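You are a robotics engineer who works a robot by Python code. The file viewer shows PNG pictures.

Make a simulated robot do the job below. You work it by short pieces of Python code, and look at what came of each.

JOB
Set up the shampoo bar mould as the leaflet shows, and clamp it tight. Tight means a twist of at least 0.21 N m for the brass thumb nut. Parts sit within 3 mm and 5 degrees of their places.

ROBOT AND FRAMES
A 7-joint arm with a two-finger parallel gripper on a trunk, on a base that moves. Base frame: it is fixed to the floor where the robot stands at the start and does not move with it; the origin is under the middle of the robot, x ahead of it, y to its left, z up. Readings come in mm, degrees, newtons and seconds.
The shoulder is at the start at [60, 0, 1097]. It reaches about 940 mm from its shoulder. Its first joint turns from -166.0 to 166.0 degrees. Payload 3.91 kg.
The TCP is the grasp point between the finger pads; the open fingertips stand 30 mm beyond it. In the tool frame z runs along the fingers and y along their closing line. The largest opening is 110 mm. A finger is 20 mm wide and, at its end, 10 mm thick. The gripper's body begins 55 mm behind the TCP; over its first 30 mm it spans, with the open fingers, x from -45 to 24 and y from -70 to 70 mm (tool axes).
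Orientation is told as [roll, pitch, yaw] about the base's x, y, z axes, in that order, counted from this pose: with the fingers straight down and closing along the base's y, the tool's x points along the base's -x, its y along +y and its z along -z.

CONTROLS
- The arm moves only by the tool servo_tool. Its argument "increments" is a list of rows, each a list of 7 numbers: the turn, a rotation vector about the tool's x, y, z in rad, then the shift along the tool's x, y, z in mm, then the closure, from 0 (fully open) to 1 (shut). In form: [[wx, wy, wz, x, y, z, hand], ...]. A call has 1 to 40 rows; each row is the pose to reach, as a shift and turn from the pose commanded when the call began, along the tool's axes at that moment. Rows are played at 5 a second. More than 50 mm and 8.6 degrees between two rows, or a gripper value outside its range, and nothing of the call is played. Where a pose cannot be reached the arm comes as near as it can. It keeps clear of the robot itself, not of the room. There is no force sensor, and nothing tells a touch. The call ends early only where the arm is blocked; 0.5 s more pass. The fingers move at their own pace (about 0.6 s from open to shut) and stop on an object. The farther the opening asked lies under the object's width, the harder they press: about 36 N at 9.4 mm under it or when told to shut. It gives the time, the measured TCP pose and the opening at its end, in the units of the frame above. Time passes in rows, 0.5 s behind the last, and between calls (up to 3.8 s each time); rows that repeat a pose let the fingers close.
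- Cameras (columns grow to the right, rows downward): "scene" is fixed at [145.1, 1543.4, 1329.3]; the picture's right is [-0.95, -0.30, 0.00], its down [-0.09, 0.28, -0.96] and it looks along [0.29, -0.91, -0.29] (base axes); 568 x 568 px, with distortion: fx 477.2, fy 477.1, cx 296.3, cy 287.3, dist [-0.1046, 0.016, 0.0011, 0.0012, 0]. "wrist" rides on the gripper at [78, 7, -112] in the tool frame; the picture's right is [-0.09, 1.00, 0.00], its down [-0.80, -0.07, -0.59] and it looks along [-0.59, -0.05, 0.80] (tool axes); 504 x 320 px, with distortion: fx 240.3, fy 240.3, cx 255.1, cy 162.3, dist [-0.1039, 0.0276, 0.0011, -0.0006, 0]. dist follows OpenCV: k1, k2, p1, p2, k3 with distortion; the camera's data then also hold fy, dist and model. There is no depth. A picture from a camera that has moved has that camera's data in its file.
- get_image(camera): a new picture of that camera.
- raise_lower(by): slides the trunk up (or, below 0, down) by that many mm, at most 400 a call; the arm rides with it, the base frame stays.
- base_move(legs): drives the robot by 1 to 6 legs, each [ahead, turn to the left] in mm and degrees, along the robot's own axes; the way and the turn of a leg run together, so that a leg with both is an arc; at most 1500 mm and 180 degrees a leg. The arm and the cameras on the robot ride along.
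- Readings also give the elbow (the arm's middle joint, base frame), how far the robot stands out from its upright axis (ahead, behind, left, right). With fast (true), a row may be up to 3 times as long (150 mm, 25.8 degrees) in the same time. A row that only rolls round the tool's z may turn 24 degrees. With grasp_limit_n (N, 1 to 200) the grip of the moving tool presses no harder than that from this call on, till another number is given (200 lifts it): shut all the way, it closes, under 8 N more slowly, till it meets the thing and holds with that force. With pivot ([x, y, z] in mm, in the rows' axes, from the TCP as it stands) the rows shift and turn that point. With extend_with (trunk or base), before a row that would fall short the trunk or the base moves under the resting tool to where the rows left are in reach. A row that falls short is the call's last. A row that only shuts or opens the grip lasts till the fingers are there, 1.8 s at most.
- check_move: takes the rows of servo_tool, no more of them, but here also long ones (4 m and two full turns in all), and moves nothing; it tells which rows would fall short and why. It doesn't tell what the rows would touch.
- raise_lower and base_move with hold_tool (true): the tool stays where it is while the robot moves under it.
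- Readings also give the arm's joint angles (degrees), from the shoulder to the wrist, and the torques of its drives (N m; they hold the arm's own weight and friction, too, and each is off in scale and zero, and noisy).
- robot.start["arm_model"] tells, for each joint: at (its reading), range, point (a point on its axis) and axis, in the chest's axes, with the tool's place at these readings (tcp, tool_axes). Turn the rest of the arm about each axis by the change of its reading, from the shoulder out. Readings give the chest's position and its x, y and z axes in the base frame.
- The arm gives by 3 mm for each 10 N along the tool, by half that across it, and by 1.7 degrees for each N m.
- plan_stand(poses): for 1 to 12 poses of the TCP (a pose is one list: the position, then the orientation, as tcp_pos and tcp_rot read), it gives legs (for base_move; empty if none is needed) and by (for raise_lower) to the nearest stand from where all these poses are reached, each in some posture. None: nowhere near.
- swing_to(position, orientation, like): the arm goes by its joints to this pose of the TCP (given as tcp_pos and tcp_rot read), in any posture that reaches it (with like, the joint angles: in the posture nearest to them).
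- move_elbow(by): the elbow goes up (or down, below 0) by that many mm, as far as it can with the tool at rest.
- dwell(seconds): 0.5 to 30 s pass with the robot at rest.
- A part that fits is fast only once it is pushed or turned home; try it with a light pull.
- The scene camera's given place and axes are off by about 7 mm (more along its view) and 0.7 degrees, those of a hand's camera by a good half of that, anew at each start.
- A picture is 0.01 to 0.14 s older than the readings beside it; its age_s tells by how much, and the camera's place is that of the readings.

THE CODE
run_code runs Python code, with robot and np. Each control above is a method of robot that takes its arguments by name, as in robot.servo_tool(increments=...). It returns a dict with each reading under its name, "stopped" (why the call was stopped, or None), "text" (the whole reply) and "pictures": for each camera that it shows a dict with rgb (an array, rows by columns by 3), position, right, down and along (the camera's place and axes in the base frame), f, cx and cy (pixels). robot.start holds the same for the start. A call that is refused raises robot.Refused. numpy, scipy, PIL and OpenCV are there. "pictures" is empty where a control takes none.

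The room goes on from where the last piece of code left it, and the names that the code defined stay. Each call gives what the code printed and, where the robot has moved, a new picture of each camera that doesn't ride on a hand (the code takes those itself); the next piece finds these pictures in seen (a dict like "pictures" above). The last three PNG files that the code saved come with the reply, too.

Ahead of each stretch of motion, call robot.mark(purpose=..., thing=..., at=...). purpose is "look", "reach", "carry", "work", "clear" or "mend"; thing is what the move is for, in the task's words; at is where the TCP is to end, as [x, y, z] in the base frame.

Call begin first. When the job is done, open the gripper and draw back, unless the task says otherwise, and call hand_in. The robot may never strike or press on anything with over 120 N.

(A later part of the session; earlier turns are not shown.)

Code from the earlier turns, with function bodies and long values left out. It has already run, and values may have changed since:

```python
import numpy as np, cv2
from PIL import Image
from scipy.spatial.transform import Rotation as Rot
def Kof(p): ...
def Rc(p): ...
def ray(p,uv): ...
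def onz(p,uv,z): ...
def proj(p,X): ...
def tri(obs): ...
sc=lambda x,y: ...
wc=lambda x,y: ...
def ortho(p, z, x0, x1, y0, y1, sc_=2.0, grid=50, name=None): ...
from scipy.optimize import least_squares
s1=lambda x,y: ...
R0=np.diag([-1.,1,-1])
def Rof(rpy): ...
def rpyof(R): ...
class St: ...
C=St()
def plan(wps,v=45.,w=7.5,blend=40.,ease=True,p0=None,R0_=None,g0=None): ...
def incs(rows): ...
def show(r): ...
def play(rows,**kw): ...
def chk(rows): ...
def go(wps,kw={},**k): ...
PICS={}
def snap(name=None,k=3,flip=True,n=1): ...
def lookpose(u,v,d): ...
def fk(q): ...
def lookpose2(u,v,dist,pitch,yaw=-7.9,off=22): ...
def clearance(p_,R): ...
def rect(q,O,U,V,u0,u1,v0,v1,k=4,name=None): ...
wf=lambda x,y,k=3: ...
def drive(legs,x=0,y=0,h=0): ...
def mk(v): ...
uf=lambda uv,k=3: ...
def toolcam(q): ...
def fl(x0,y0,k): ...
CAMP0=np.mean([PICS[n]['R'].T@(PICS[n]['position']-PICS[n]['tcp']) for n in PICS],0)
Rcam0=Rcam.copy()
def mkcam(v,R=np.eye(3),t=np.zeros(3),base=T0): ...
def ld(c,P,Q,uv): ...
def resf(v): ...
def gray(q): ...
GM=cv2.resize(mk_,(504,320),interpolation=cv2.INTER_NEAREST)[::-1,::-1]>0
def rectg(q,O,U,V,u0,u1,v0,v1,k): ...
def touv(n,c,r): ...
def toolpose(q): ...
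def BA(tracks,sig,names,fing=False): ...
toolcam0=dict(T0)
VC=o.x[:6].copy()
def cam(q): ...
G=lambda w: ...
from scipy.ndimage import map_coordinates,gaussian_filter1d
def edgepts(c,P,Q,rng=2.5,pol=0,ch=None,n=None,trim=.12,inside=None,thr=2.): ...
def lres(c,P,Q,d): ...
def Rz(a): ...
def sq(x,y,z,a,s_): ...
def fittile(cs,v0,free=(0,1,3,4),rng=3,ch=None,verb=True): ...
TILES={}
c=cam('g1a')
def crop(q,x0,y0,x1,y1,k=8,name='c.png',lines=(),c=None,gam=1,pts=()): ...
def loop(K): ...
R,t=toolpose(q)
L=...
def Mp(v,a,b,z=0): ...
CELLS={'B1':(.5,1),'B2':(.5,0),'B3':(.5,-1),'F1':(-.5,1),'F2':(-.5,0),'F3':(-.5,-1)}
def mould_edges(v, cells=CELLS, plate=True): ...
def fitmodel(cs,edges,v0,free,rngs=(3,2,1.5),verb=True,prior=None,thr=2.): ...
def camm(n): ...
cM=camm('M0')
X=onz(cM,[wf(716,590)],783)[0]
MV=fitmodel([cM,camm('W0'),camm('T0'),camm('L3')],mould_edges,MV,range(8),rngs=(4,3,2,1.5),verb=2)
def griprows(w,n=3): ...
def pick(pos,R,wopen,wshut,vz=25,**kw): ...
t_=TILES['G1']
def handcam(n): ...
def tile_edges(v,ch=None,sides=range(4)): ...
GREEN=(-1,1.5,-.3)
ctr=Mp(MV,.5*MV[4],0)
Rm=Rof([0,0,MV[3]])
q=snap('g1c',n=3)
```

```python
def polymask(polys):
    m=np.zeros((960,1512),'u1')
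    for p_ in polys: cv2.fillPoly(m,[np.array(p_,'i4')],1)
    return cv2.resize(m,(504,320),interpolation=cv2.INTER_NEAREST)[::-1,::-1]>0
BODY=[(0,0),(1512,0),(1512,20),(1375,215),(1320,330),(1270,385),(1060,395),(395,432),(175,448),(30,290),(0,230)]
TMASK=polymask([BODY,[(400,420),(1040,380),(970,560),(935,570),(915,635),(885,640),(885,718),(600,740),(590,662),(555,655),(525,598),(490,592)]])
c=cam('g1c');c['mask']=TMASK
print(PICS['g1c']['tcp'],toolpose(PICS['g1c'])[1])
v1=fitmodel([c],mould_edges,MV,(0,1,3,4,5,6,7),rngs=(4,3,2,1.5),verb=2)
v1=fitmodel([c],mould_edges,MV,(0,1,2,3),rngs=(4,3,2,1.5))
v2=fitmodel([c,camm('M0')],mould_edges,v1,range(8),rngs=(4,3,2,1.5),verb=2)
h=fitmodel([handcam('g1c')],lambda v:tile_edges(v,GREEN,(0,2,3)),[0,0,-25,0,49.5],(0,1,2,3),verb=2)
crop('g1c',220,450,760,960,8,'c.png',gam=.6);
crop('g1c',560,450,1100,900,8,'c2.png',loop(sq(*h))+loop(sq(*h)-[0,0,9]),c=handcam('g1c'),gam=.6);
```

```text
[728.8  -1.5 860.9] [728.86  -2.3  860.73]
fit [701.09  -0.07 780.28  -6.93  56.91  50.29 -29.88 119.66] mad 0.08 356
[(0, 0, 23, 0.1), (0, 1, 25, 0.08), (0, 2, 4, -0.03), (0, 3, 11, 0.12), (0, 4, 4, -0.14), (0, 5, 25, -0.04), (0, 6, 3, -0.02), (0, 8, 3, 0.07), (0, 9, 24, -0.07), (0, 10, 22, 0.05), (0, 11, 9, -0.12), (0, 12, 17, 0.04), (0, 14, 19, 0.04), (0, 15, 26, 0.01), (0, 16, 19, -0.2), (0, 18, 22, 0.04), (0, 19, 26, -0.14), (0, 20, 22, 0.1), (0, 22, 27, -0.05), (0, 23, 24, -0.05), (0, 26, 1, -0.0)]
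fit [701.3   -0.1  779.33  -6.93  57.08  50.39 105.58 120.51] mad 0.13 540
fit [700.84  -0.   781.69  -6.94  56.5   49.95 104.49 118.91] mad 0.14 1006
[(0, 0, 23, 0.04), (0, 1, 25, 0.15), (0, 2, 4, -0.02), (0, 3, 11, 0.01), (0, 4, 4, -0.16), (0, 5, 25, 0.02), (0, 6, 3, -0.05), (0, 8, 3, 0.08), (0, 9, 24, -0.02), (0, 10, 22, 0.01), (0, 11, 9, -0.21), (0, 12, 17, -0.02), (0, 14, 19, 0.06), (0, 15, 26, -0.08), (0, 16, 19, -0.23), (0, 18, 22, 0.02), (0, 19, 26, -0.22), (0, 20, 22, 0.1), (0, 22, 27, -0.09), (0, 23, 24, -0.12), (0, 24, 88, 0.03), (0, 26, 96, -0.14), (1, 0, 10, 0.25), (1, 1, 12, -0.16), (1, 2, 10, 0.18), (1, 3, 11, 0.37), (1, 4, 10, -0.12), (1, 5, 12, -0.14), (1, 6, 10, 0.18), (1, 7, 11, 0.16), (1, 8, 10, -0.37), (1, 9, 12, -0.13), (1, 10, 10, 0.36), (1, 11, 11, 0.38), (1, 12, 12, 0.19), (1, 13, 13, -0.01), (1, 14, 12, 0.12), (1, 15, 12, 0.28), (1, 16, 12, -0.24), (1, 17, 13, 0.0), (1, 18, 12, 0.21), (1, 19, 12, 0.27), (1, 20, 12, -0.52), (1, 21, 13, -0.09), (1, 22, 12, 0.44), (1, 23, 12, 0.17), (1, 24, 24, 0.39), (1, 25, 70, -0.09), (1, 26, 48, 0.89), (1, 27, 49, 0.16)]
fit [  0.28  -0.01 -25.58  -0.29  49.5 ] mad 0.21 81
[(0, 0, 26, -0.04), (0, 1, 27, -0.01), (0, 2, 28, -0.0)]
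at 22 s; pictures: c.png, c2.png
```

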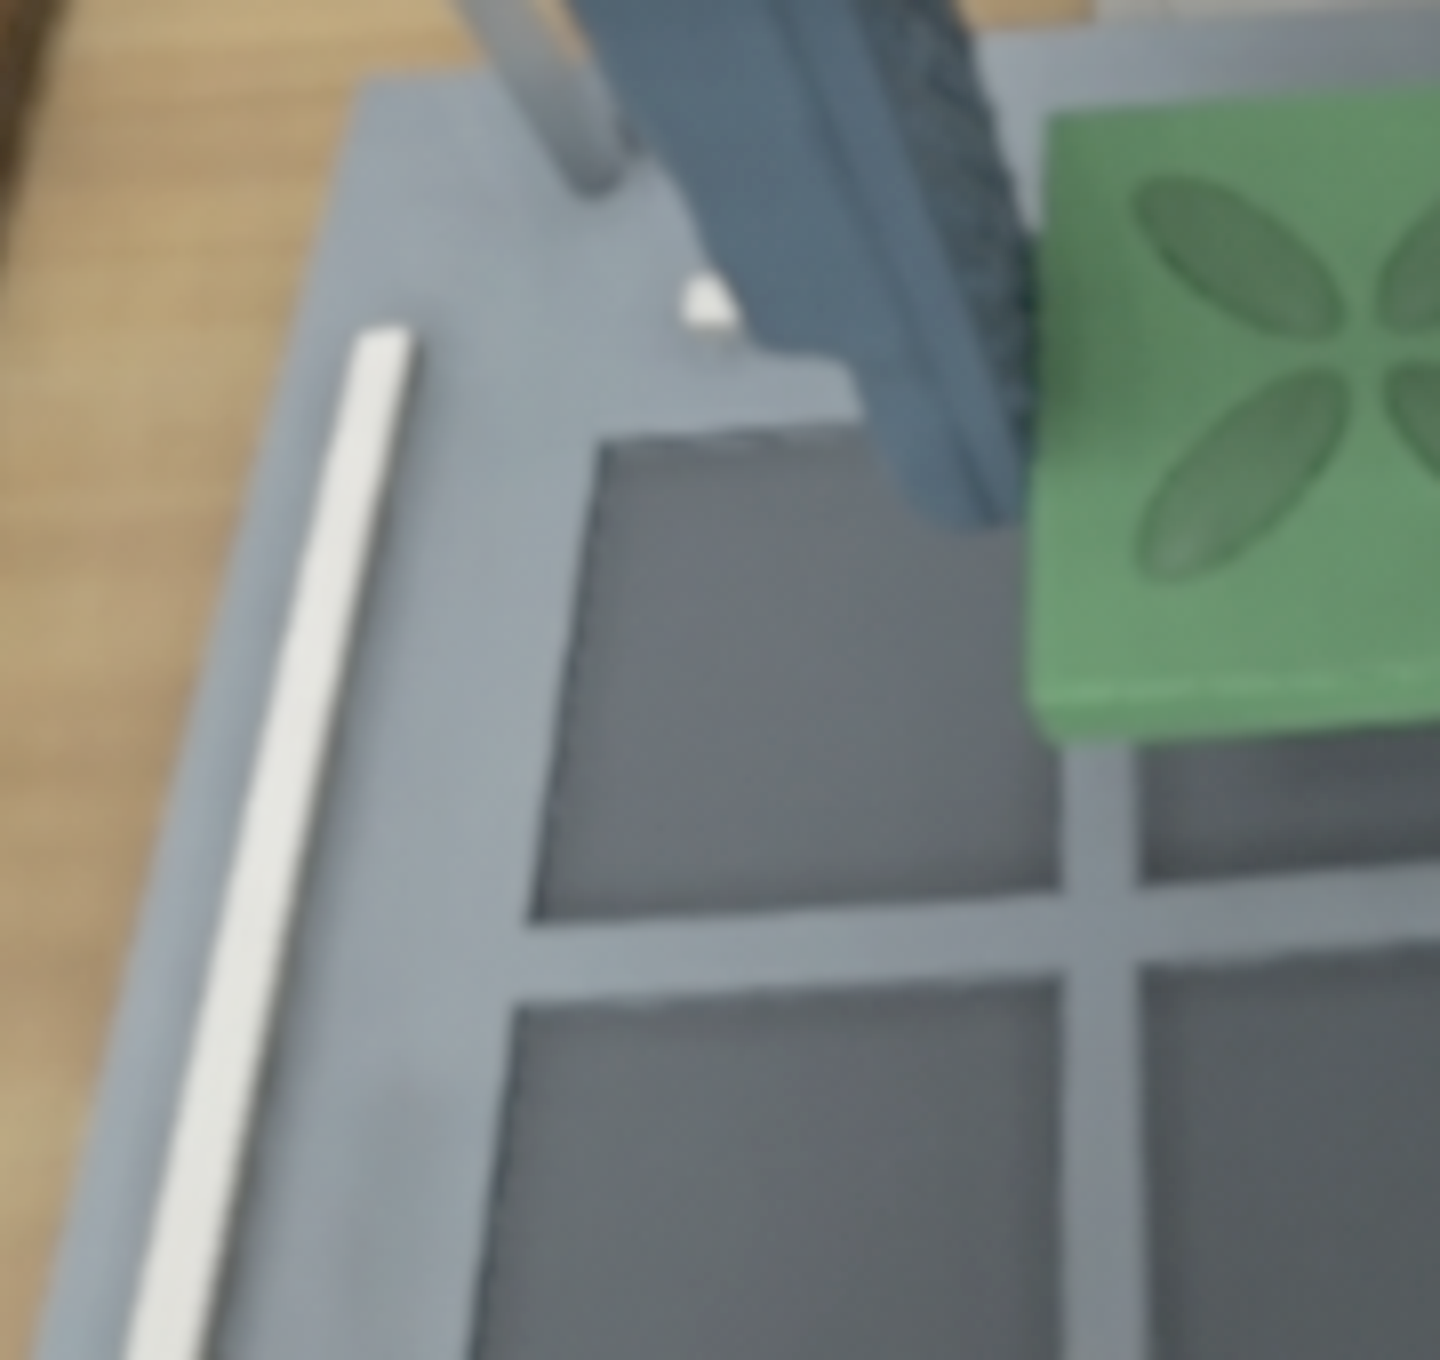

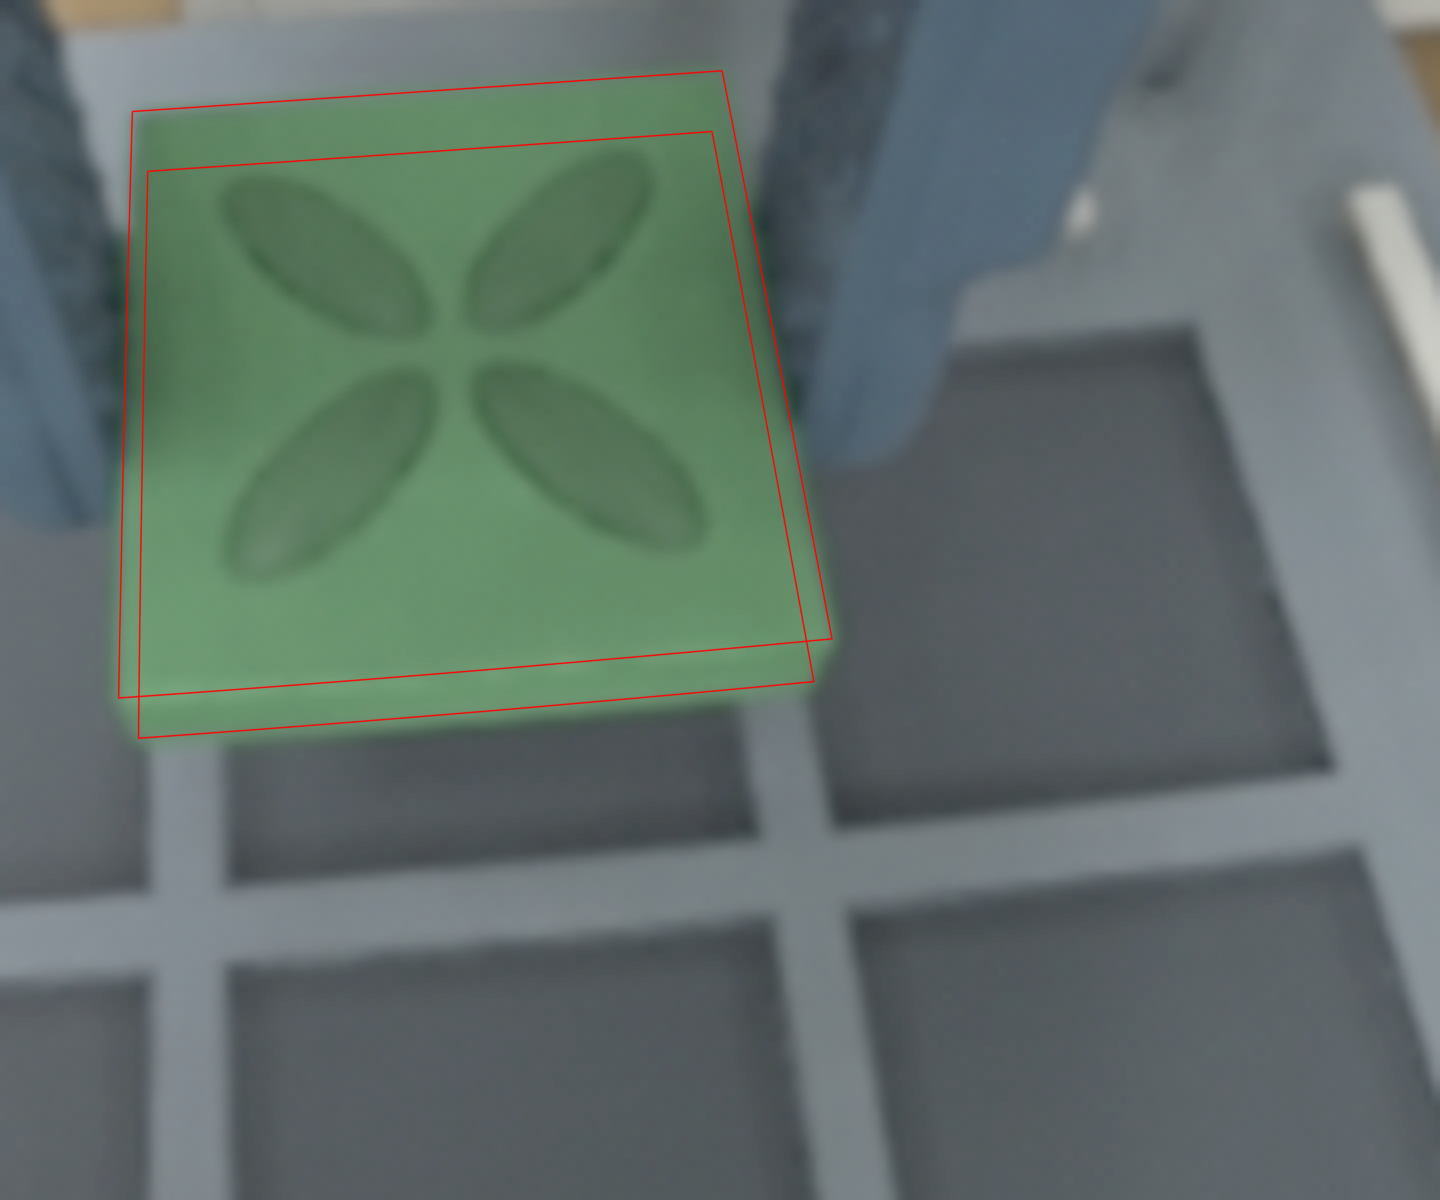

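```python
from scipy.sparse import lil_matrix
def blur_edges(c,Ed,rg,thr=2.):
    E=[]
    for i,(P,Q,pol,ins,ch) in enumerate(Ed):
        u=edgepts(c,P,Q,rg,pol,ch,inside=ins,thr=thr)
        if len(u)>=3: E.append((i,ray(toolcam0,u)))
    return E
PE={}   # per-picture pose corrections
def cam(q,e=None,vc=None):
    n=q if isinstance(q,str) else None
    if n: q=PICS[n]
    R,t=toolpose(q);e=PE.get(n,np.zeros(6)) if e is None else e
    c=mkcam(VC if vc is None else vc,Rot.from_rotvec(np.radians(e[3:])).as_matrix()@R,t+e[:3],q);c['mask']=q.get('mask');return c
for n in('W0','L3','M0','T0'): PICS[n]['mask']=GM
PICS['g1c']['mask']=TMASK
def joint(objs,rg=1.5,freeVC=True,sig=.25):
    """objs: list of dict(f=edges fn, v=params, free=idx, pics=[names])"""
    global VC
    names=sorted({n for o in objs for n in o['pics']});TP={n:toolpose(PICS[n]) for n in names}
    obs=[]
    for k,o in enumerate(objs):
        Ed=o['f'](o['v'])
        for n in o['pics']:
            for i,d in blur_edges(cam(n),Ed,rg): obs.append((k,n,i,d))
    x0=np.r_[VC,np.concatenate([PE.get(n,np.zeros(6)) for n in names]),np.concatenate([o['v'][list(o['free'])] for o in objs])]
    def unpack(x):
        vs=[];j=6+6*len(names)
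        for o in objs:
            w=o['v'].copy();w[list(o['free'])]=x[j:j+len(o['free'])];j+=len(o['free']);vs.append(w)
        return vs
    def res(x):
        vc=x[:6] if freeVC else VC;cs={}
        Rr=Rcam0@Rot.from_rotvec(np.radians(vc[3:])).as_matrix();pc=CAMP0+Rcam0@vc[:3]
        for i,n in enumerate(names):
            e=x[6+6*i:12+6*i];R=Rot.from_rotvec(np.radians(e[3:])).as_matrix()@TP[n][0];cs[n]=(TP[n][1]+e[:3]+R@pc,R@Rr)
        Eds=[o['f'](w) for o,w in zip(objs,unpack(x))];out=[]
        for k,n,i,d in obs:
            P,Q=Eds[k][i][:2];p_,R=cs[n];nn=np.cross(P-p_,Q-p_);nn=R.T@nn/np.linalg.norm(nn)
            r_=255*(d@nn)/sig;out.append(np.sign(r_)*np.sqrt(np.log1p(r_*r_))*min(1,np.sqrt(4/len(d))))
        out.append(x[6:6+6*len(names)]/np.tile([.4,.4,.4,.06,.06,.06],len(names)))
        out.append(resf(x[:6])*np.r_[np.full(10,.4),np.ones(6)] if freeVC else x[:6]-VC)
        return np.concatenate(out)
    o_=least_squares(res,x0,max_nfev=15);x=o_.x
    sd=np.sqrt(np.diag(np.linalg.pinv(o_.jac.T@o_.jac)))
    if freeVC: VC=x[:6].copy()
    print('VC',VC,sd[:6],mkcam(VC)['position'],'cost',round(o_.cost,1),len(o_.fun))
    for i,n in enumerate(names): PE[n]=x[6+6*i:12+6*i].copy();print('  ',n,PE[n])
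    j=6+6*len(names)
    for o,w in zip(objs,unpack(x)):
        o['v'][:]=w;print(o.get('name'),w,sd[j:j+len(o['free'])]);j+=len(o['free'])
PICS['g1a']['mask']=polymask([BODY,[(315,420),(505,405),(568,565),(560,660),(500,660),(430,595)],[(930,378),(1115,378),(1035,548),(945,630),(905,630),(885,545)]])
PICS['g1b']['mask']=polymask([BODY])
MV=np.array([701.3,-.1,780.3,-6.93,57,50.4,105,120.])
def seats(v): return mould_edges(v)[:24]+[mould_edges(v)[i] for i in(24,25,26,27)]
OB=[dict(name='mould',f=seats,v=MV,free=range(8),pics=['W0','M0','T0','g1c','L3']),
    dict(name='G1',f=tile_edges,v=TILES['G1'],free=range(5),pics=['T0','g1a']),
    dict(name='P1',f=tile_edges,v=TILES['P1'],free=range(5),pics=['T0','g1a','g1b']),
    dict(name='Y1',f=tile_edges,v=TILES['Y1'],free=range(5),pics=['T0','g1a','g1b'])]
import time;t0=time.time()
joint(OB,2);joint(OB);print(time.time()-t0)
```

```text
VC [-4.28  3.09 10.56 -0.28 -0.32  0.1 ] [0.26 0.32 0.52 0.07 0.06 0.06] [  69.07    3.69 -104.85] cost 58.3 1812
   L3 [-0.12  0.01 -0.09 -0.    0.01  0.01]
   M0 [-0.11  0.09  0.09 -0.01 -0.02 -0.  ]
   T0 [ 0.12  0.3  -0.18  0.03 -0.02  0.  ]
   W0 [-0.04  0.03 -0.13 -0.01  0.02  0.  ]
   g1a [-0.15  0.41  0.08  0.01  0.01 -0.02]
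   g1b [-0.14 -0.59  0.02 -0.01  0.    0.01]
   g1c [ 0.43 -0.25  0.19 -0.02 -0.01  0.  ]
mould [701.43  -0.4  779.75  -6.92  57.18  50.5  105.48 120.49] [0.42 0.36 0.6  0.07 0.09 0.08 0.2  0.18]
G1 [916.2  225.06 775.29  10.19  49.38] [0.48 0.33 1.08 0.26 0.24]
P1 [866.16 298.21 775.62  -8.9   49.4 ] [0.39 0.36 0.85 0.2  0.19]
Y1 [874.66 361.98 775.69  -6.59  49.5 ] [0.41 0.47 0.83 0.25 0.17]
VC [-4.35  3.1  10.29 -0.31 -0.29  0.06] [0.26 0.32 0.52 0.07 0.06 0.06] [  69.23    3.63 -105.07] cost 58.1 1851
   L3 [-0.33  0.04 -0.25 -0.01  0.02  0.02]
   M0 [-0.06  0.07  0.13 -0.01 -0.02 -0.01]
   T0 [ 0.05  0.32 -0.19  0.03 -0.01  0.  ]
   W0 [ 0.02 -0.02 -0.1  -0.01  0.01 -0.  ]
   g1a [-0.13  0.42  0.07  0.01  0.01 -0.02]
   g1b [-0.09 -0.6   0.03 -0.01  0.    0.01]
   g1c [ 0.56 -0.23  0.31 -0.02 -0.01  0.  ]
mould [701.47  -0.42 780.16  -6.87  57.17  50.49 105.6  120.46] [0.42 0.36 0.59 0.07 0.09 0.08 0.2  0.18]
G1 [916.18 225.03 775.5   10.23  49.4 ] [0.48 0.33 1.08 0.26 0.24]
P1 [866.06 298.15 775.8   -8.86  49.42] [0.39 0.36 0.85 0.2  0.19]
Y1 [874.52 361.93 775.88  -6.53  49.51] [0.41 0.47 0.83 0.25 0.17]
59.39445638656616
at 22 s; pictures: none, as the robot has not moved
```

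```python
def patcenter(c,x,y,z,rad=19,k=4):
    for _ in range(2):
        qq=dict(c);qq['rgb']=gray(c)
        h_=rad+4;im=rect(qq,np.array([x,y,z]),np.array([0,-1.,0]),np.array([1.,0,0]),-h_,h_+1e-6,-h_-1e-6,h_,k).astype('f4')
        im=np.log(np.maximum(im,1));im=im-cv2.GaussianBlur(im,(0,0),2.5*k)
        m=4*k;T=np.ascontiguousarray(im[m:-m,m:-m][::-1,::-1]);yy,xx=np.mgrid[:T.shape[0],:T.shape[1]];T=(T*(np.hypot(yy-rad*k,xx-rad*k)<rad*k+4)).astype('f4')
        M=cv2.matchTemplate(im,T,cv2.TM_CCORR);i,j=np.unravel_index(M[1:-1,1:-1].argmax(),(M.shape[0]-2,M.shape[1]-2));i+=1;j+=1
        dj=.5*(M[i,j-1]-M[i,j+1])/(M[i,j-1]-2*M[i,j]+M[i,j+1]);di=.5*(M[i-1,j]-M[i+1,j])/(M[i-1,j]-2*M[i,j]+M[i+1,j])
        x-=(i+di-m)/k/2;y-=(j+dj-m)/k/2
    return np.array([x,y,z])
def pose(n):
    R,t=toolpose(PICS[n]);e=PE.get(n,np.zeros(6));return Rot.from_rotvec(np.radians(e[3:])).as_matrix()@R,t+e[:3]
R,t=pose('g1b');print('kin',R0@R.T@(TILES['G1'][:3]-t))
print('pattern vs edges',patcenter(cam('g1a'),*TILES['G1'][:3])-TILES['G1'][:3],patcenter(cam('T0'),*TILES['G1'][:3])-TILES['G1'][:3])
for n in('g1b','g1c'): print(patcenter(handcam(n),0,0,-24.4))
hc=handcam('g1b');hc['mask']=None
fitmodel([hc],lambda v:tile_edges(v,None,(0,1,2,3)),[-.5,0,-24.4,0,49.45],(0,1,3,4),verb=2)
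hc=handcam('g1c');hc['mask']=None
fitmodel([hc],lambda v:tile_edges(v,GREEN,(0,2,3)),[-.5,0,-24.4,0,49.45],(0,1,3,4),verb=2)
def cell(n): i,j=CELLS[n];return Mp(MV,i*MV[4],j*MV[4])
R,t=pose('g1c');print('true-cmd',t-C.p,np.degrees(Rot.from_matrix(R@C.R.T).as_rotvec()))
```

```text
kin [ -0.63   1.18 -24.25]
pattern vs edges [ 0.37 -0.06  0.  ] [ 0.31 -0.12  0.  ]
[ -0.23  -0.02 -24.4 ]
[ -0.26   0.   -24.4 ]
fit [ -0.63  -0.04 -24.4   -0.38  49.74] mad 0.19 115
[(0, 0, 28, -0.23), (0, 1, 34, 0.11), (0, 2, 25, -0.87), (0, 3, 28, 0.14)]
fit [ -0.43   0.02 -24.4   -0.19  49.19] mad 0.2 81
[(0, 0, 26, -0.03), (0, 1, 27, -0.01), (0, 2, 28, -0.0)]
true-cmd [-0.97  1.26 -0.96] [0.04 0.07 0.16]
at 22 s; pictures: none, as the robot has not moved
```

```python
def locate(n,edges=None,v=None,rngs=(3,2,1.5),verb=True,wr=.06,wp=.5):
    """correct the pose of picture n against the mould model"""
    Ed=(edges or seats)(MV if v is None else v);e=np.zeros(6)
    for rg in rngs:
        E=blur_edges(cam(n,e),Ed,rg)
        def res(e):
            c=cam(n,e);R=Rc(c);out=[]
            for i,d in E:
                r_=lres(c,Ed[i][0],Ed[i][1],d@R.T)/.25;out.append(np.sign(r_)*np.sqrt(np.log1p(r_*r_))*min(1,np.sqrt(4/len(d))))
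            return np.concatenate(out+[e/[wp,wp,wp,wr,wr,wr]])
        o=least_squares(res,e);e=o.x
    PE[n]=e;R,t=pose(n)
    if verb: print(n,'e',e,'sd',np.sqrt(np.diag(np.linalg.inv(o.jac.T@o.jac)))[:3],'edges',len(E),'cost',round(o.cost,1),'| true-cmd',t-C.p,np.degrees(Rot.from_matrix(R@C.R.T).as_rotvec()))
    return R,t
def yawof(R): return rpyof(R)[2]
def tile_off(n,h,cn):
    R,t=pose(n);P=t+R@R0@h[:3];d=Rz(-MV[3])@(P-cell(cn));da=(yawof(R)+h[3]-MV[3]+45)%90-45
    print('tile - seat (mould axes)',d[:2],'top above rim',d[2].round(2),'yaw',round(da,2));return P-cell(cn),da
H=np.array([-.5,0,-24.3,-.25])
d,da=tile_off('g1c',H,'B2')
go([(C.p-[d[0],d[1],d[2]-13],Rz(-da)@C.R,None,20)])
snap('g1d',n=3);PICS['g1d']['mask']=TMASK
locate('g1d');d,da=tile_off('g1d',H,'B2')
```

```text
tile - seat (mould axes) [-1.12  1.26] top above rim 56.58 yaw -0.1
t 23.4 tcp [731.5, -4.9, 818.2] [0.1, 0.1, -6.7] w 48.2 | err [ 0.15  0.27 -0.22] [0.11 0.09 0.08] stopped None
  q [37.6, 52.0, -1.9, 96.3, 2.8, 31.9, -41.5] tq [0.17, -21.66, 0.13, -5.89, -0.13, 0.07, -0.01] chest [298.0, 389.3, 1097.1]
g1d e [ 0.31 -0.12 -0.83  0.01  0.   -0.01] sd [0.06 0.06 0.07] edges 19 cost 16.5 | true-cmd [ 0.77 -0.48 -0.46] [0.05 0.09 0.03]
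tile - seat (mould axes) [ 1.93 -1.51] top above rim 13.5 yaw -0.13
at 23 s; pictures: scene, g1d.png
```

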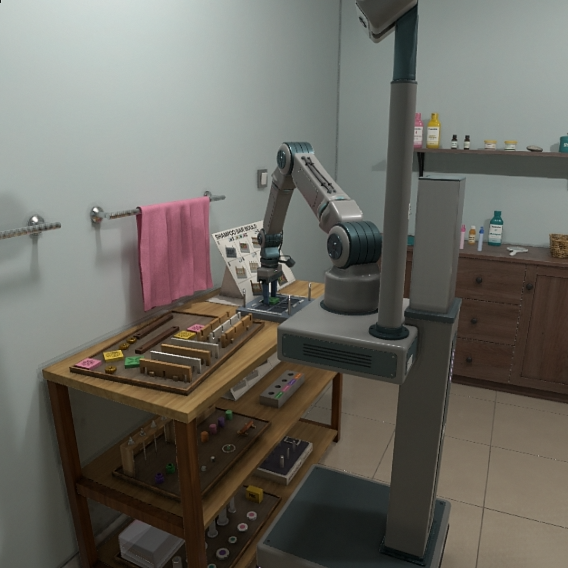

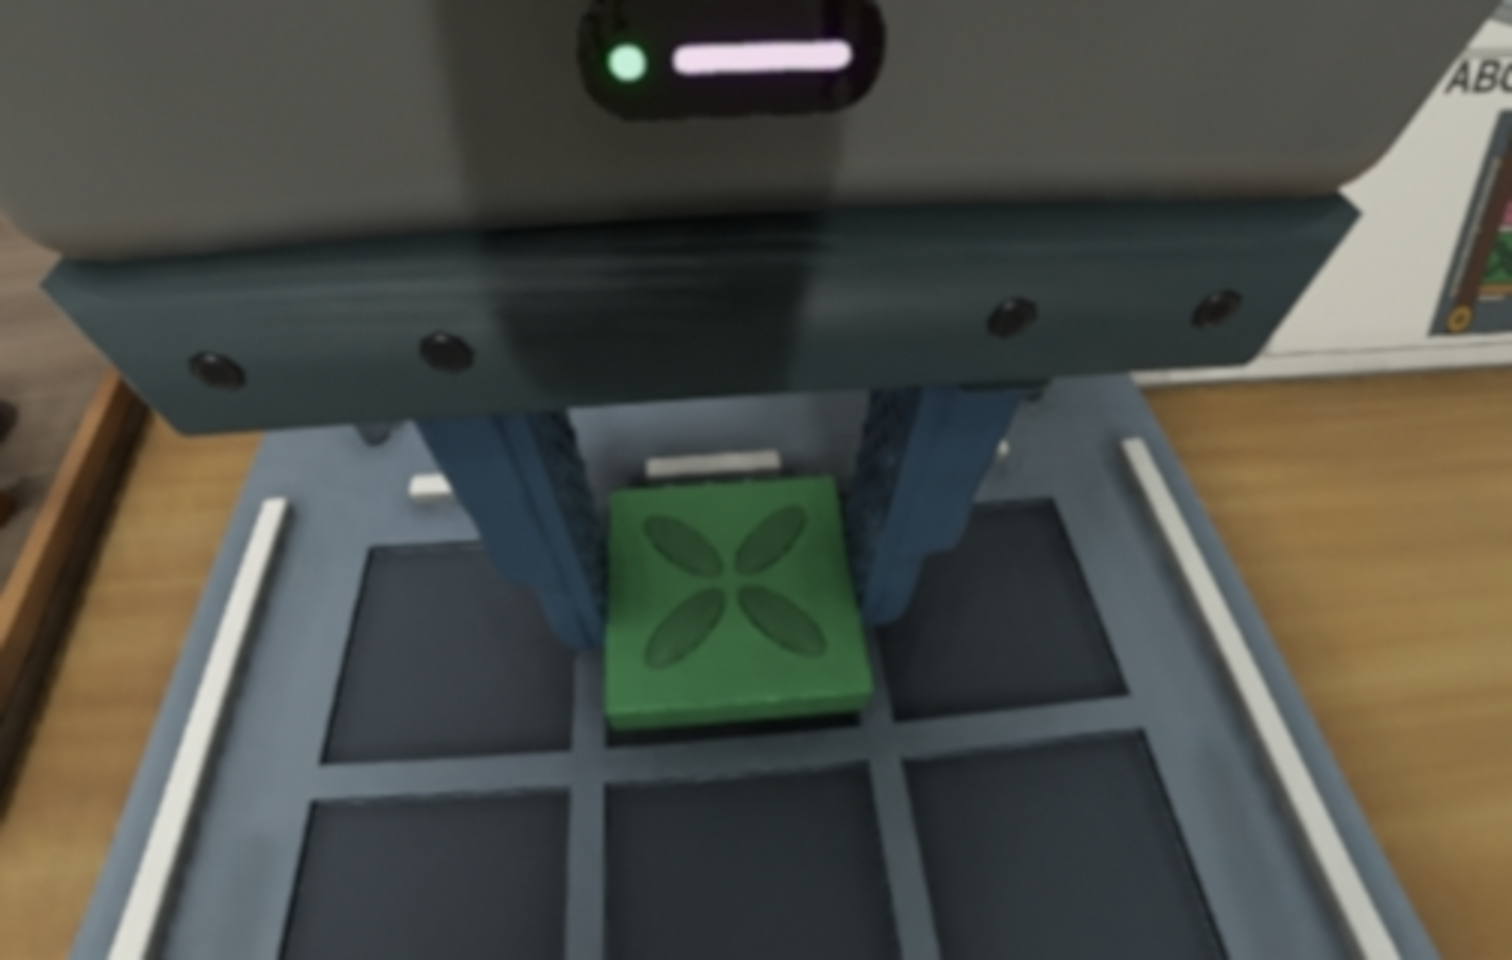

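```python
go([(C.p-[d[0],d[1],d[2]-11.2],Rz(-da)@C.R,None,20)])
snap('g1e',n=3);PICS['g1e']['mask']=TMASK
locate('g1e');d,da=tile_off('g1e',H,'B2')
crop('g1e',540,430,940,830,9,'c.png',gam=.6);
```

```text
t 24.2 tcp [729.5, -3.4, 815.7] [0.1, 0.1, -6.7] w 48.2 | err [-0.11  0.04 -0.42] [ 0.11  0.09 -0.04] stopped None
  q [37.6, 51.9, -1.9, 96.9, 2.8, 31.4, -41.6] tq [0.26, -21.54, -0.15, -6.08, -0.08, -0.07, -0.08] chest [297.9, 389.4, 1097.0]
g1e e [ 0.29  0.06 -0.37  0.02  0.   -0.04] sd [0.06 0.05 0.07] edges 19 cost 13.7 | true-cmd [ 0.51 -0.49 -0.05] [ 0.07  0.16 -0.09]
tile - seat (mould axes) [-0.29 -0.04] top above rim 11.61 yaw -0.12
at 24 s; pictures: scene, g1e.png, c.png
```

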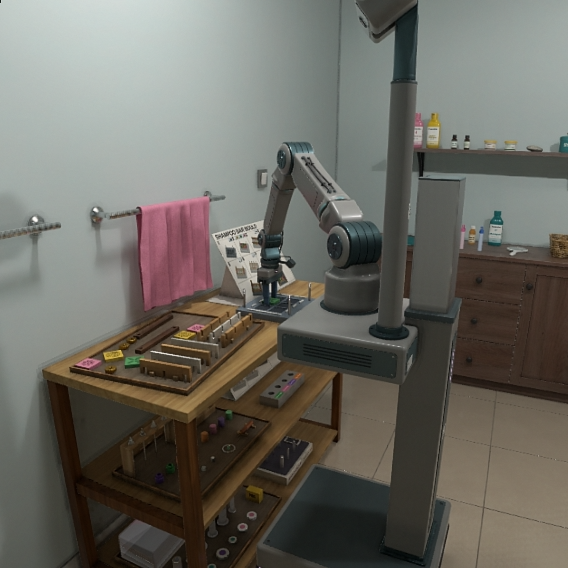

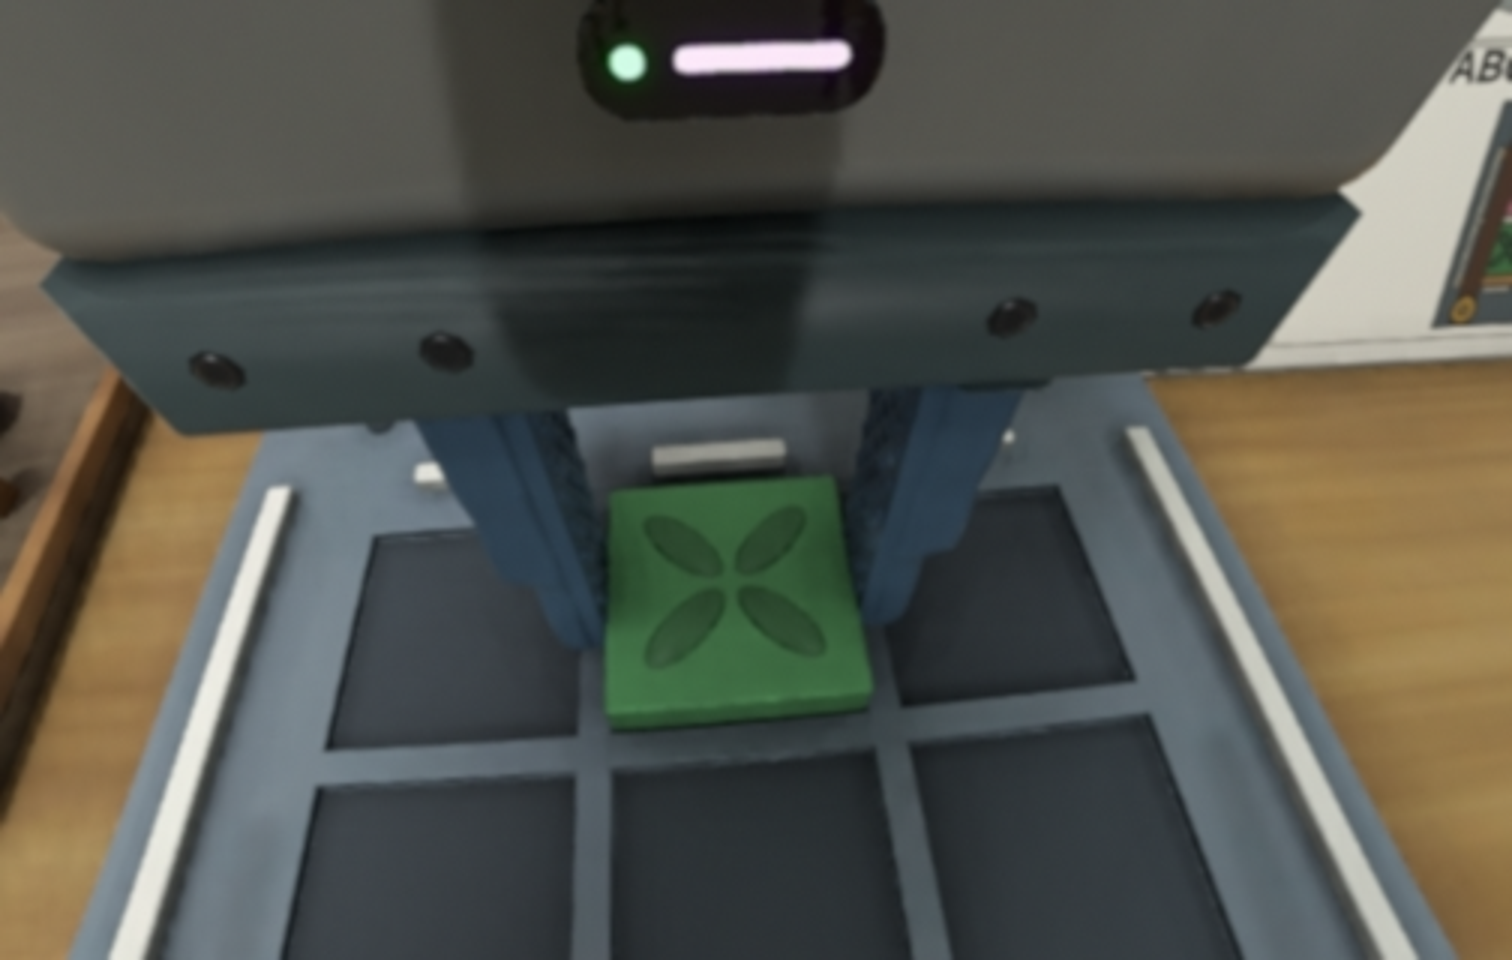

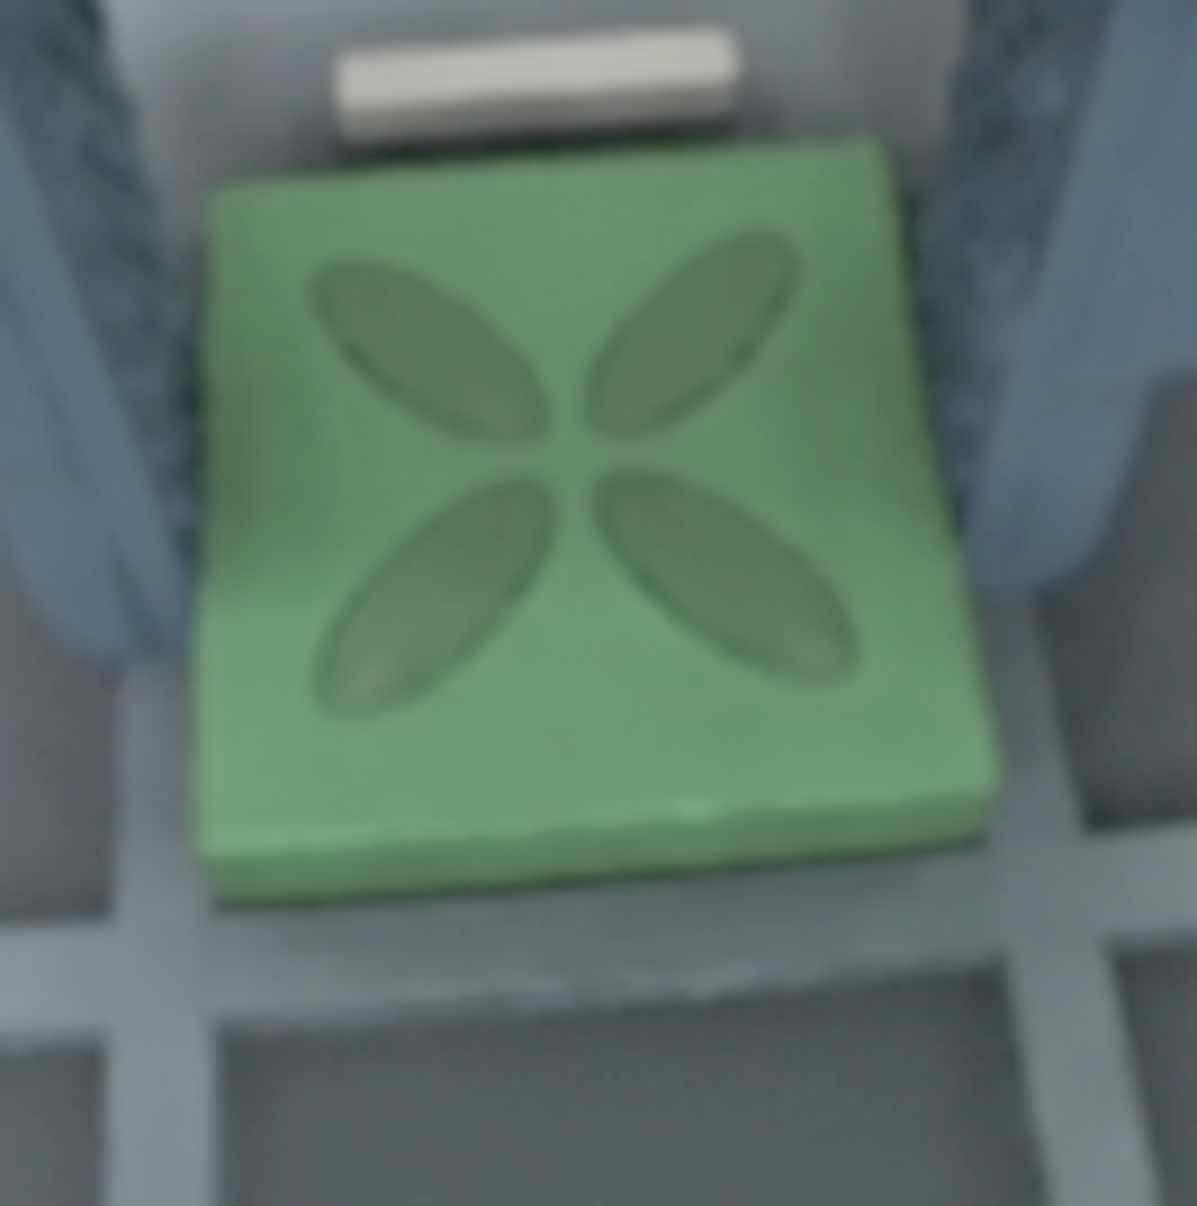

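```python
go([(C.p-[d[0],d[1],d[2]-6.6],Rz(-da)@C.R,None,4)])
snap('g1f',n=3);PICS['g1f']['mask']=TMASK
locate('g1f');print(patcenter(handcam('g1f'),0,0,-24.4));d,da=tile_off('g1f',H,'B2')
crop('g1f',540,430,940,830,9,'c.png',gam=.6);
```

```text
t 24.9 tcp [730.8, -3.4, 814.1] [0.0, 0.0, -6.7] w 48.2 | err [0.9  0.04 2.99] [ 0.    0.   -0.17] stopped None
  q [37.6, 52.3, -1.8, 96.8, 2.8, 31.0, -41.6] tq [0.47, -17.87, -0.14, -4.95, -0.01, -0.22, -0.03] chest [297.6, 389.7, 1097.2]
g1f e [-0.38 -0.09 -0.71 -0.02  0.01  0.02] sd [0.06 0.05 0.06] edges 19 cost 14.6 | true-cmd [ 0.36 -0.18  2.34] [-0.01  0.06 -0.21]
[ -0.26   0.02 -24.4 ]
tile - seat (mould axes) [-0.14  0.26] top above rim 9.0 yaw -0.12
at 25 s; pictures: scene, g1f.png, c.png
```

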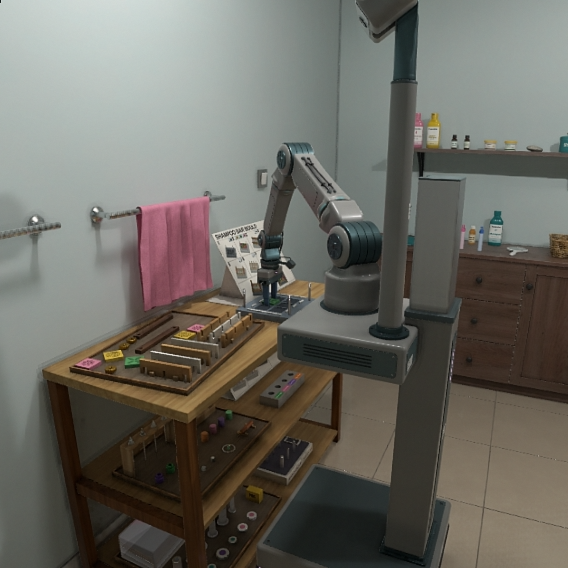

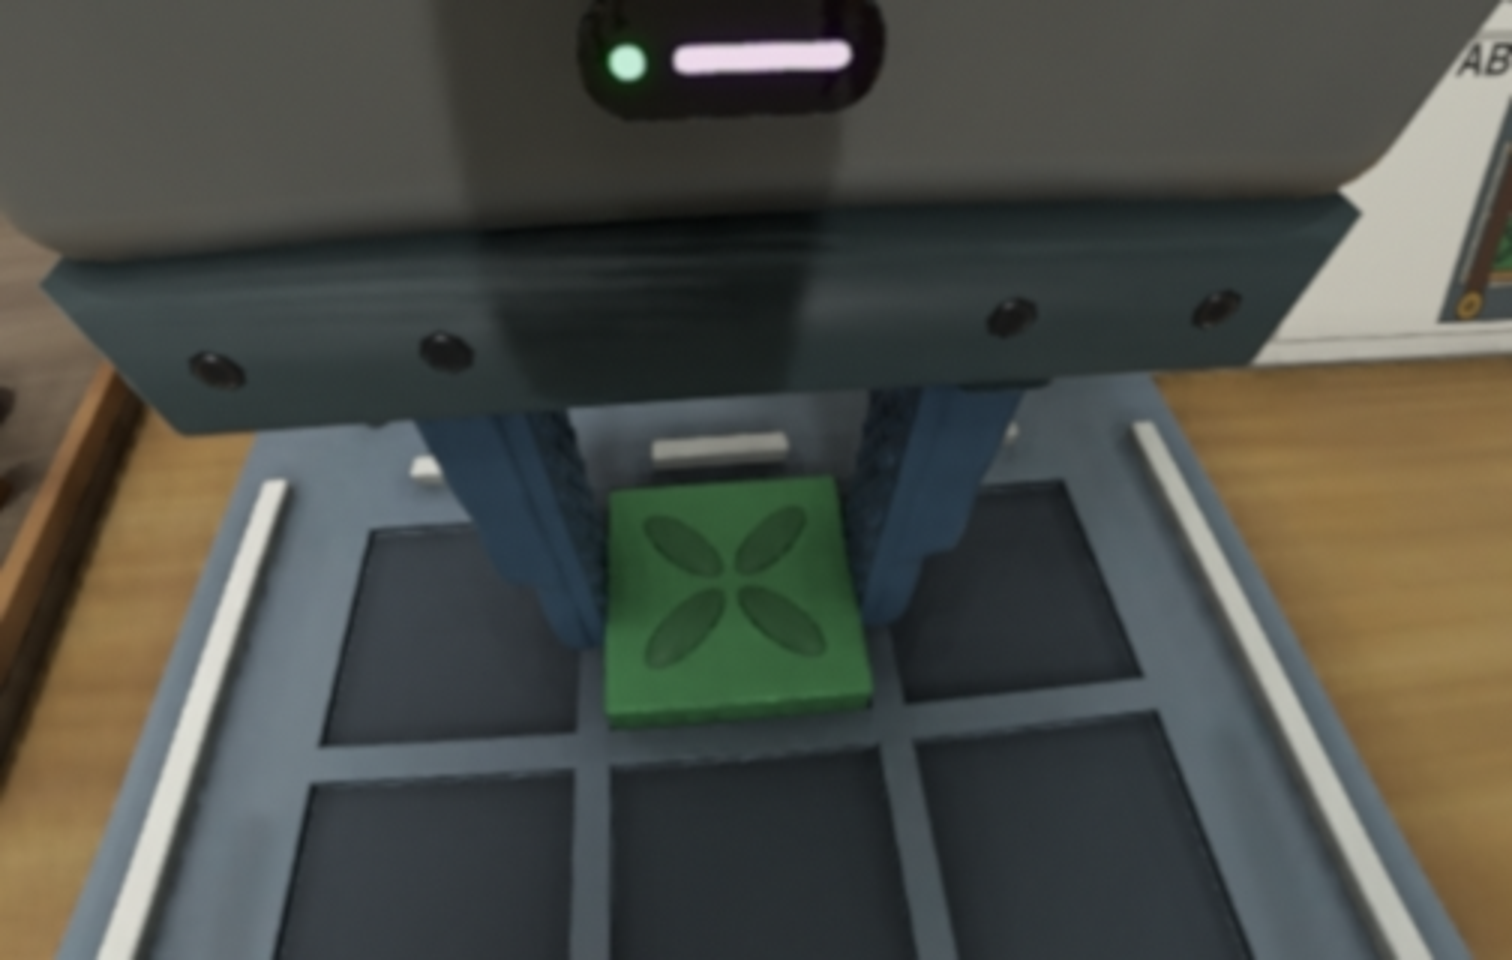

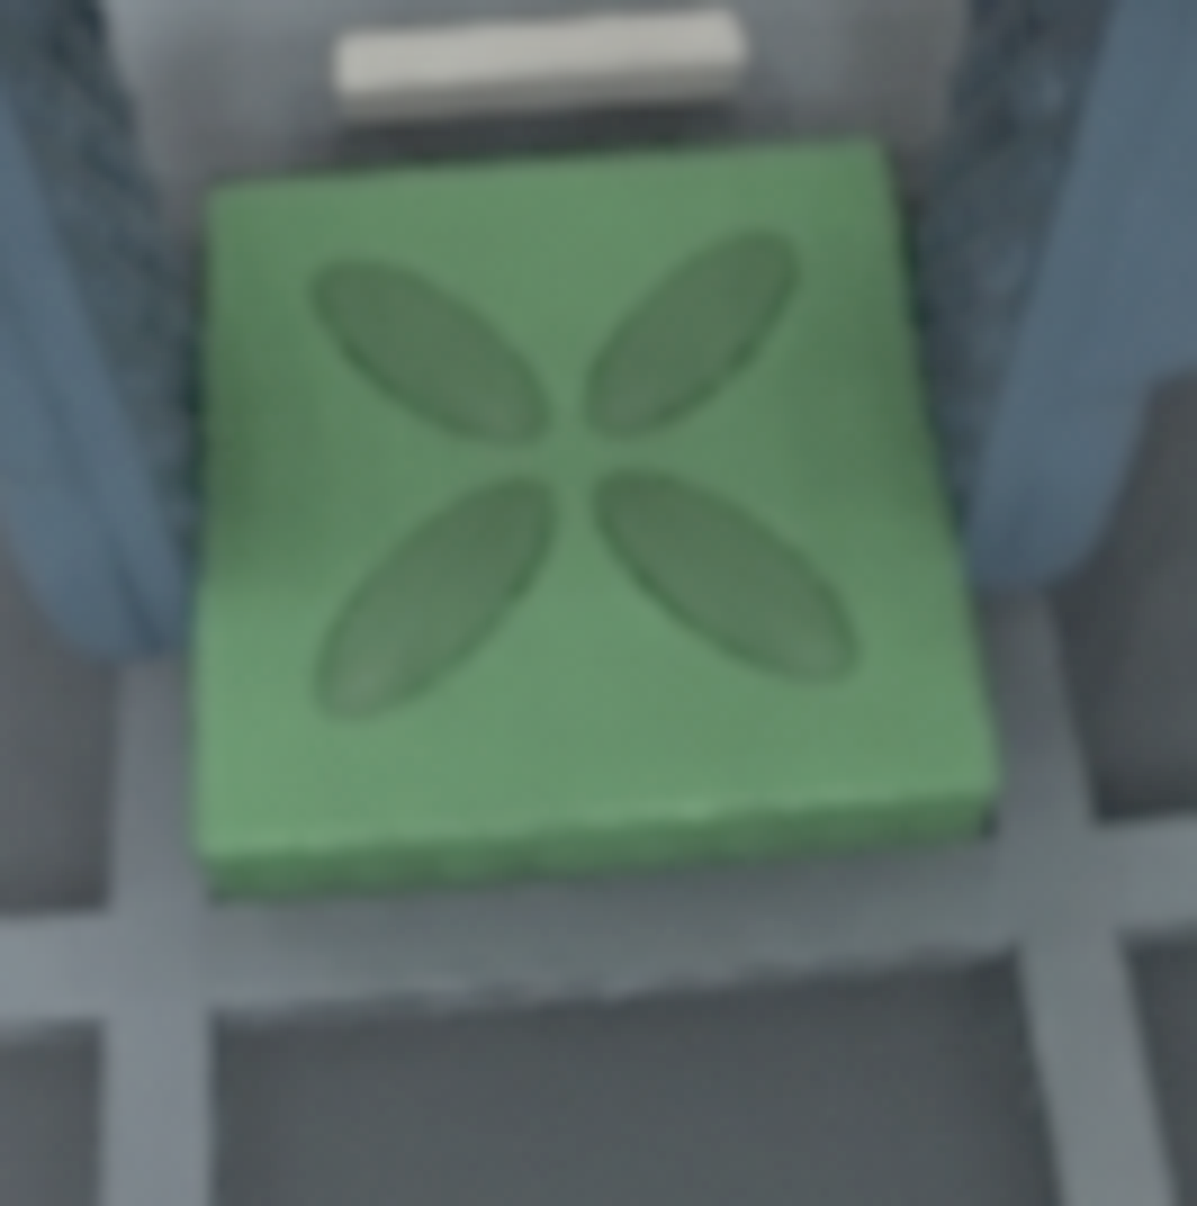

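```python
import matplotlib
```

```text
Traceback (most recent call last):
  File "code31", line 2, in <module>
    import matplotlib
ModuleNotFoundError: No module named 'matplotlib'
at 25 s; pictures: none, as the robot has not moved
```

```python
def prof(c,P,dirv,along,ss,half=15,ch=(.3,.59,.11)):
    img=c['rgb'].astype('f4')@np.array(ch,float);out=[]
    for s_ in ss:
        u=proj(c,np.array(P)+s_*np.array(dirv)+np.linspace(-half,half,41)[:,None]*np.array(along))
        out.append(map_coordinates(img,[u[:,1],u[:,0]],order=1).mean())
    return np.array(out)
ss=np.arange(-3,18.1,1)
print(ss)
for n in('g1c','g1d','g1e','g1f'):
    print(n,prof(handcam(n),[-.5-24.72,0,-24.3],[0,0,-1],[0,1,0],ss,ch=(-1,1,0)).round(0))
    print('    ',prof(handcam(n),[-.5-24.72,0,-24.3],[0,0,-1],[0,1,0],ss).round(0))
ss=np.arange(-3,6.1,.5);print(ss)
ex,ey=Rz(MV[3])[:,0],Rz(MV[3])[:,1]
for n in('g1e','g1f'):
    print('left wall',prof(cam(n),cell('B1')+ey*MV[5]/2,[0,0,-1],ex,ss).round(0))
    print('right wall',prof(cam(n),cell('B3')-ey*MV[5]/2,[0,0,-1],ex,ss).round(0))
    print('far wall',prof(cam(n),cell('B3')+ex*MV[5]/2-ey*15,[0,0,-1],ey,ss,6).round(0))
```

```text
[-3. -2. -1.  0.  1.  2.  3.  4.  5.  6.  7.  8.  9. 10. 11. 12. 13. 14. 15. 16. 17. 18.]
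g1c [45. 45. 46. 47. 47. 47. 46. 46. 45. 44. 42. 39. 35. 30. 24. 18. 13. 10.  7.  6.  5.  5.]
     [87. 89. 91. 91. 90. 88. 87. 86. 86. 86. 85. 83. 78. 69. 59. 50. 43. 41. 40. 40. 40. 40.]
g1d [45. 45. 44. 43. 41. 39. 38. 36. 34. 33. 31. 29. 26. 22. 17. 13.  9.  7.  5.  4.  3.  3.]
     [88. 89. 89. 85. 80. 73. 69. 66. 65. 64. 63. 60. 55. 46. 37. 27. 20. 17. 16. 15. 15. 16.]
g1e [47. 47. 46. 45. 43. 40. 38. 37. 35. 34. 32. 29. 26. 23. 19. 15. 12. 10.  9.  8.  8.  8.]
     [94. 95. 94. 90. 83. 76. 71. 68. 67. 66. 64. 61. 55. 47. 40. 37. 39. 45. 50. 52. 54. 54.]
g1f [44. 43. 43. 41. 39. 36. 34. 32. 30. 29. 27. 24. 22. 19. 16. 13. 11. 10.  9.  9.  9.  9.]
     [87. 88. 86. 82. 75. 67. 61. 58. 56. 54. 52. 50. 48. 46. 45. 46. 48. 49. 50. 51. 52. 53.]
[-3.  -2.5 -2.  -1.5 -1.  -0.5  0.   0.5  1.   1.5  2.   2.5  3.   3.5  4.   4.5  5.   5.5  6. ]
left wall [131. 130. 127. 122. 112. 100.  85.  69.  57.  49.  47.  49.  53.  57.  60.  62.  63.  63.  64.]
right wall [98. 97. 94. 90. 83. 74. 63. 53. 45. 40. 38. 39. 41. 42. 43. 43. 43. 43. 44.]
far wall [86. 86. 84. 82. 77. 71. 64. 57. 51. 47. 44. 44. 43. 42. 41. 39. 38. 37. 37.]
left wall [122. 121. 118. 113. 104.  92.  77.  62.  51.  44.  43.  46.  50.  54.  56.  58.  59.  59.  59.]
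right wall [92. 91. 89. 85. 78. 69. 59. 48. 40. 35. 34. 35. 37. 38. 39. 40. 40. 40. 40.]
far wall [81. 81. 80. 77. 73. 67. 59. 52. 46. 41. 40. 40. 40. 39. 37. 36. 35. 34. 34.]
at 25 s; pictures: none, as the robot has not moved
```

```python
hc=handcam('g1f')
for uv in((548,630),(535,585),(505,580),(418,422),(600,648),(905,615),(925,556),(955,546),(1020,392)):
    d_=ray(hc,wf(*uv))[0];t_=(-10-hc['position'][0])/d_[0];print(uv,hc['position']+t_*d_)
def box_top(v,a0,a1,b0,b1,z,ch=None,sides=range(4)):
    K=[Mp(v,a1,b1,z),Mp(v,a0,b1,z),Mp(v,a0,b0,z),Mp(v,a1,b0,z)];ctr=np.mean(K,0)
    return [(K[k],K[(k+1)%4],1,ctr,ch) for k in sides]
def rails(w):
    # w: h, side inner, side outer, side half length, short inner, short outer, short half length
    E=[]
    for s_ in(1,-1):
        E+=box_top(MV,-w[3],w[3],*sorted((s_*w[1],s_*w[2])),w[0])
        for j in(-1,0,1): E+=box_top(MV,*sorted((s_*w[4],s_*w[5])),j*MV[4]-w[6],j*MV[4]+w[6],w[0])
    return E
RV=fitmodel([cam(n) for n in('M0','T0','g1c','g1d','g1e','g1f')],rails,[5,103.5,108.5,66,65,70,16],range(7),rngs=(3,2,1.5),verb=1)
crop('g1f',60,380,1460,960,3,'c.png',[e[:2] for e in rails(RV)+seats(MV)],gam=.7);
```

```text
(548, 630) [-10.    35.02 -19.99]
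(535, 585) [-10.    33.29  -2.25]
(505, 580) [-10.    37.72   0.16]
(418, 422) [-10.    37.79  40.13]
(600, 648) [-10.    26.83 -29.98]
(905, 615) [-10.   -34.3  -26.34]
(925, 556) [-10.   -33.39  -2.74]
(955, 546) [-10.   -38.13  -0.15]
(1020, 392) [-10.   -37.45  38.25]
fit [  4.71 103.41 109.33  66.16  64.69  70.38  15.93] mad 0.04 1649
at 25 s; pictures: c.png
```

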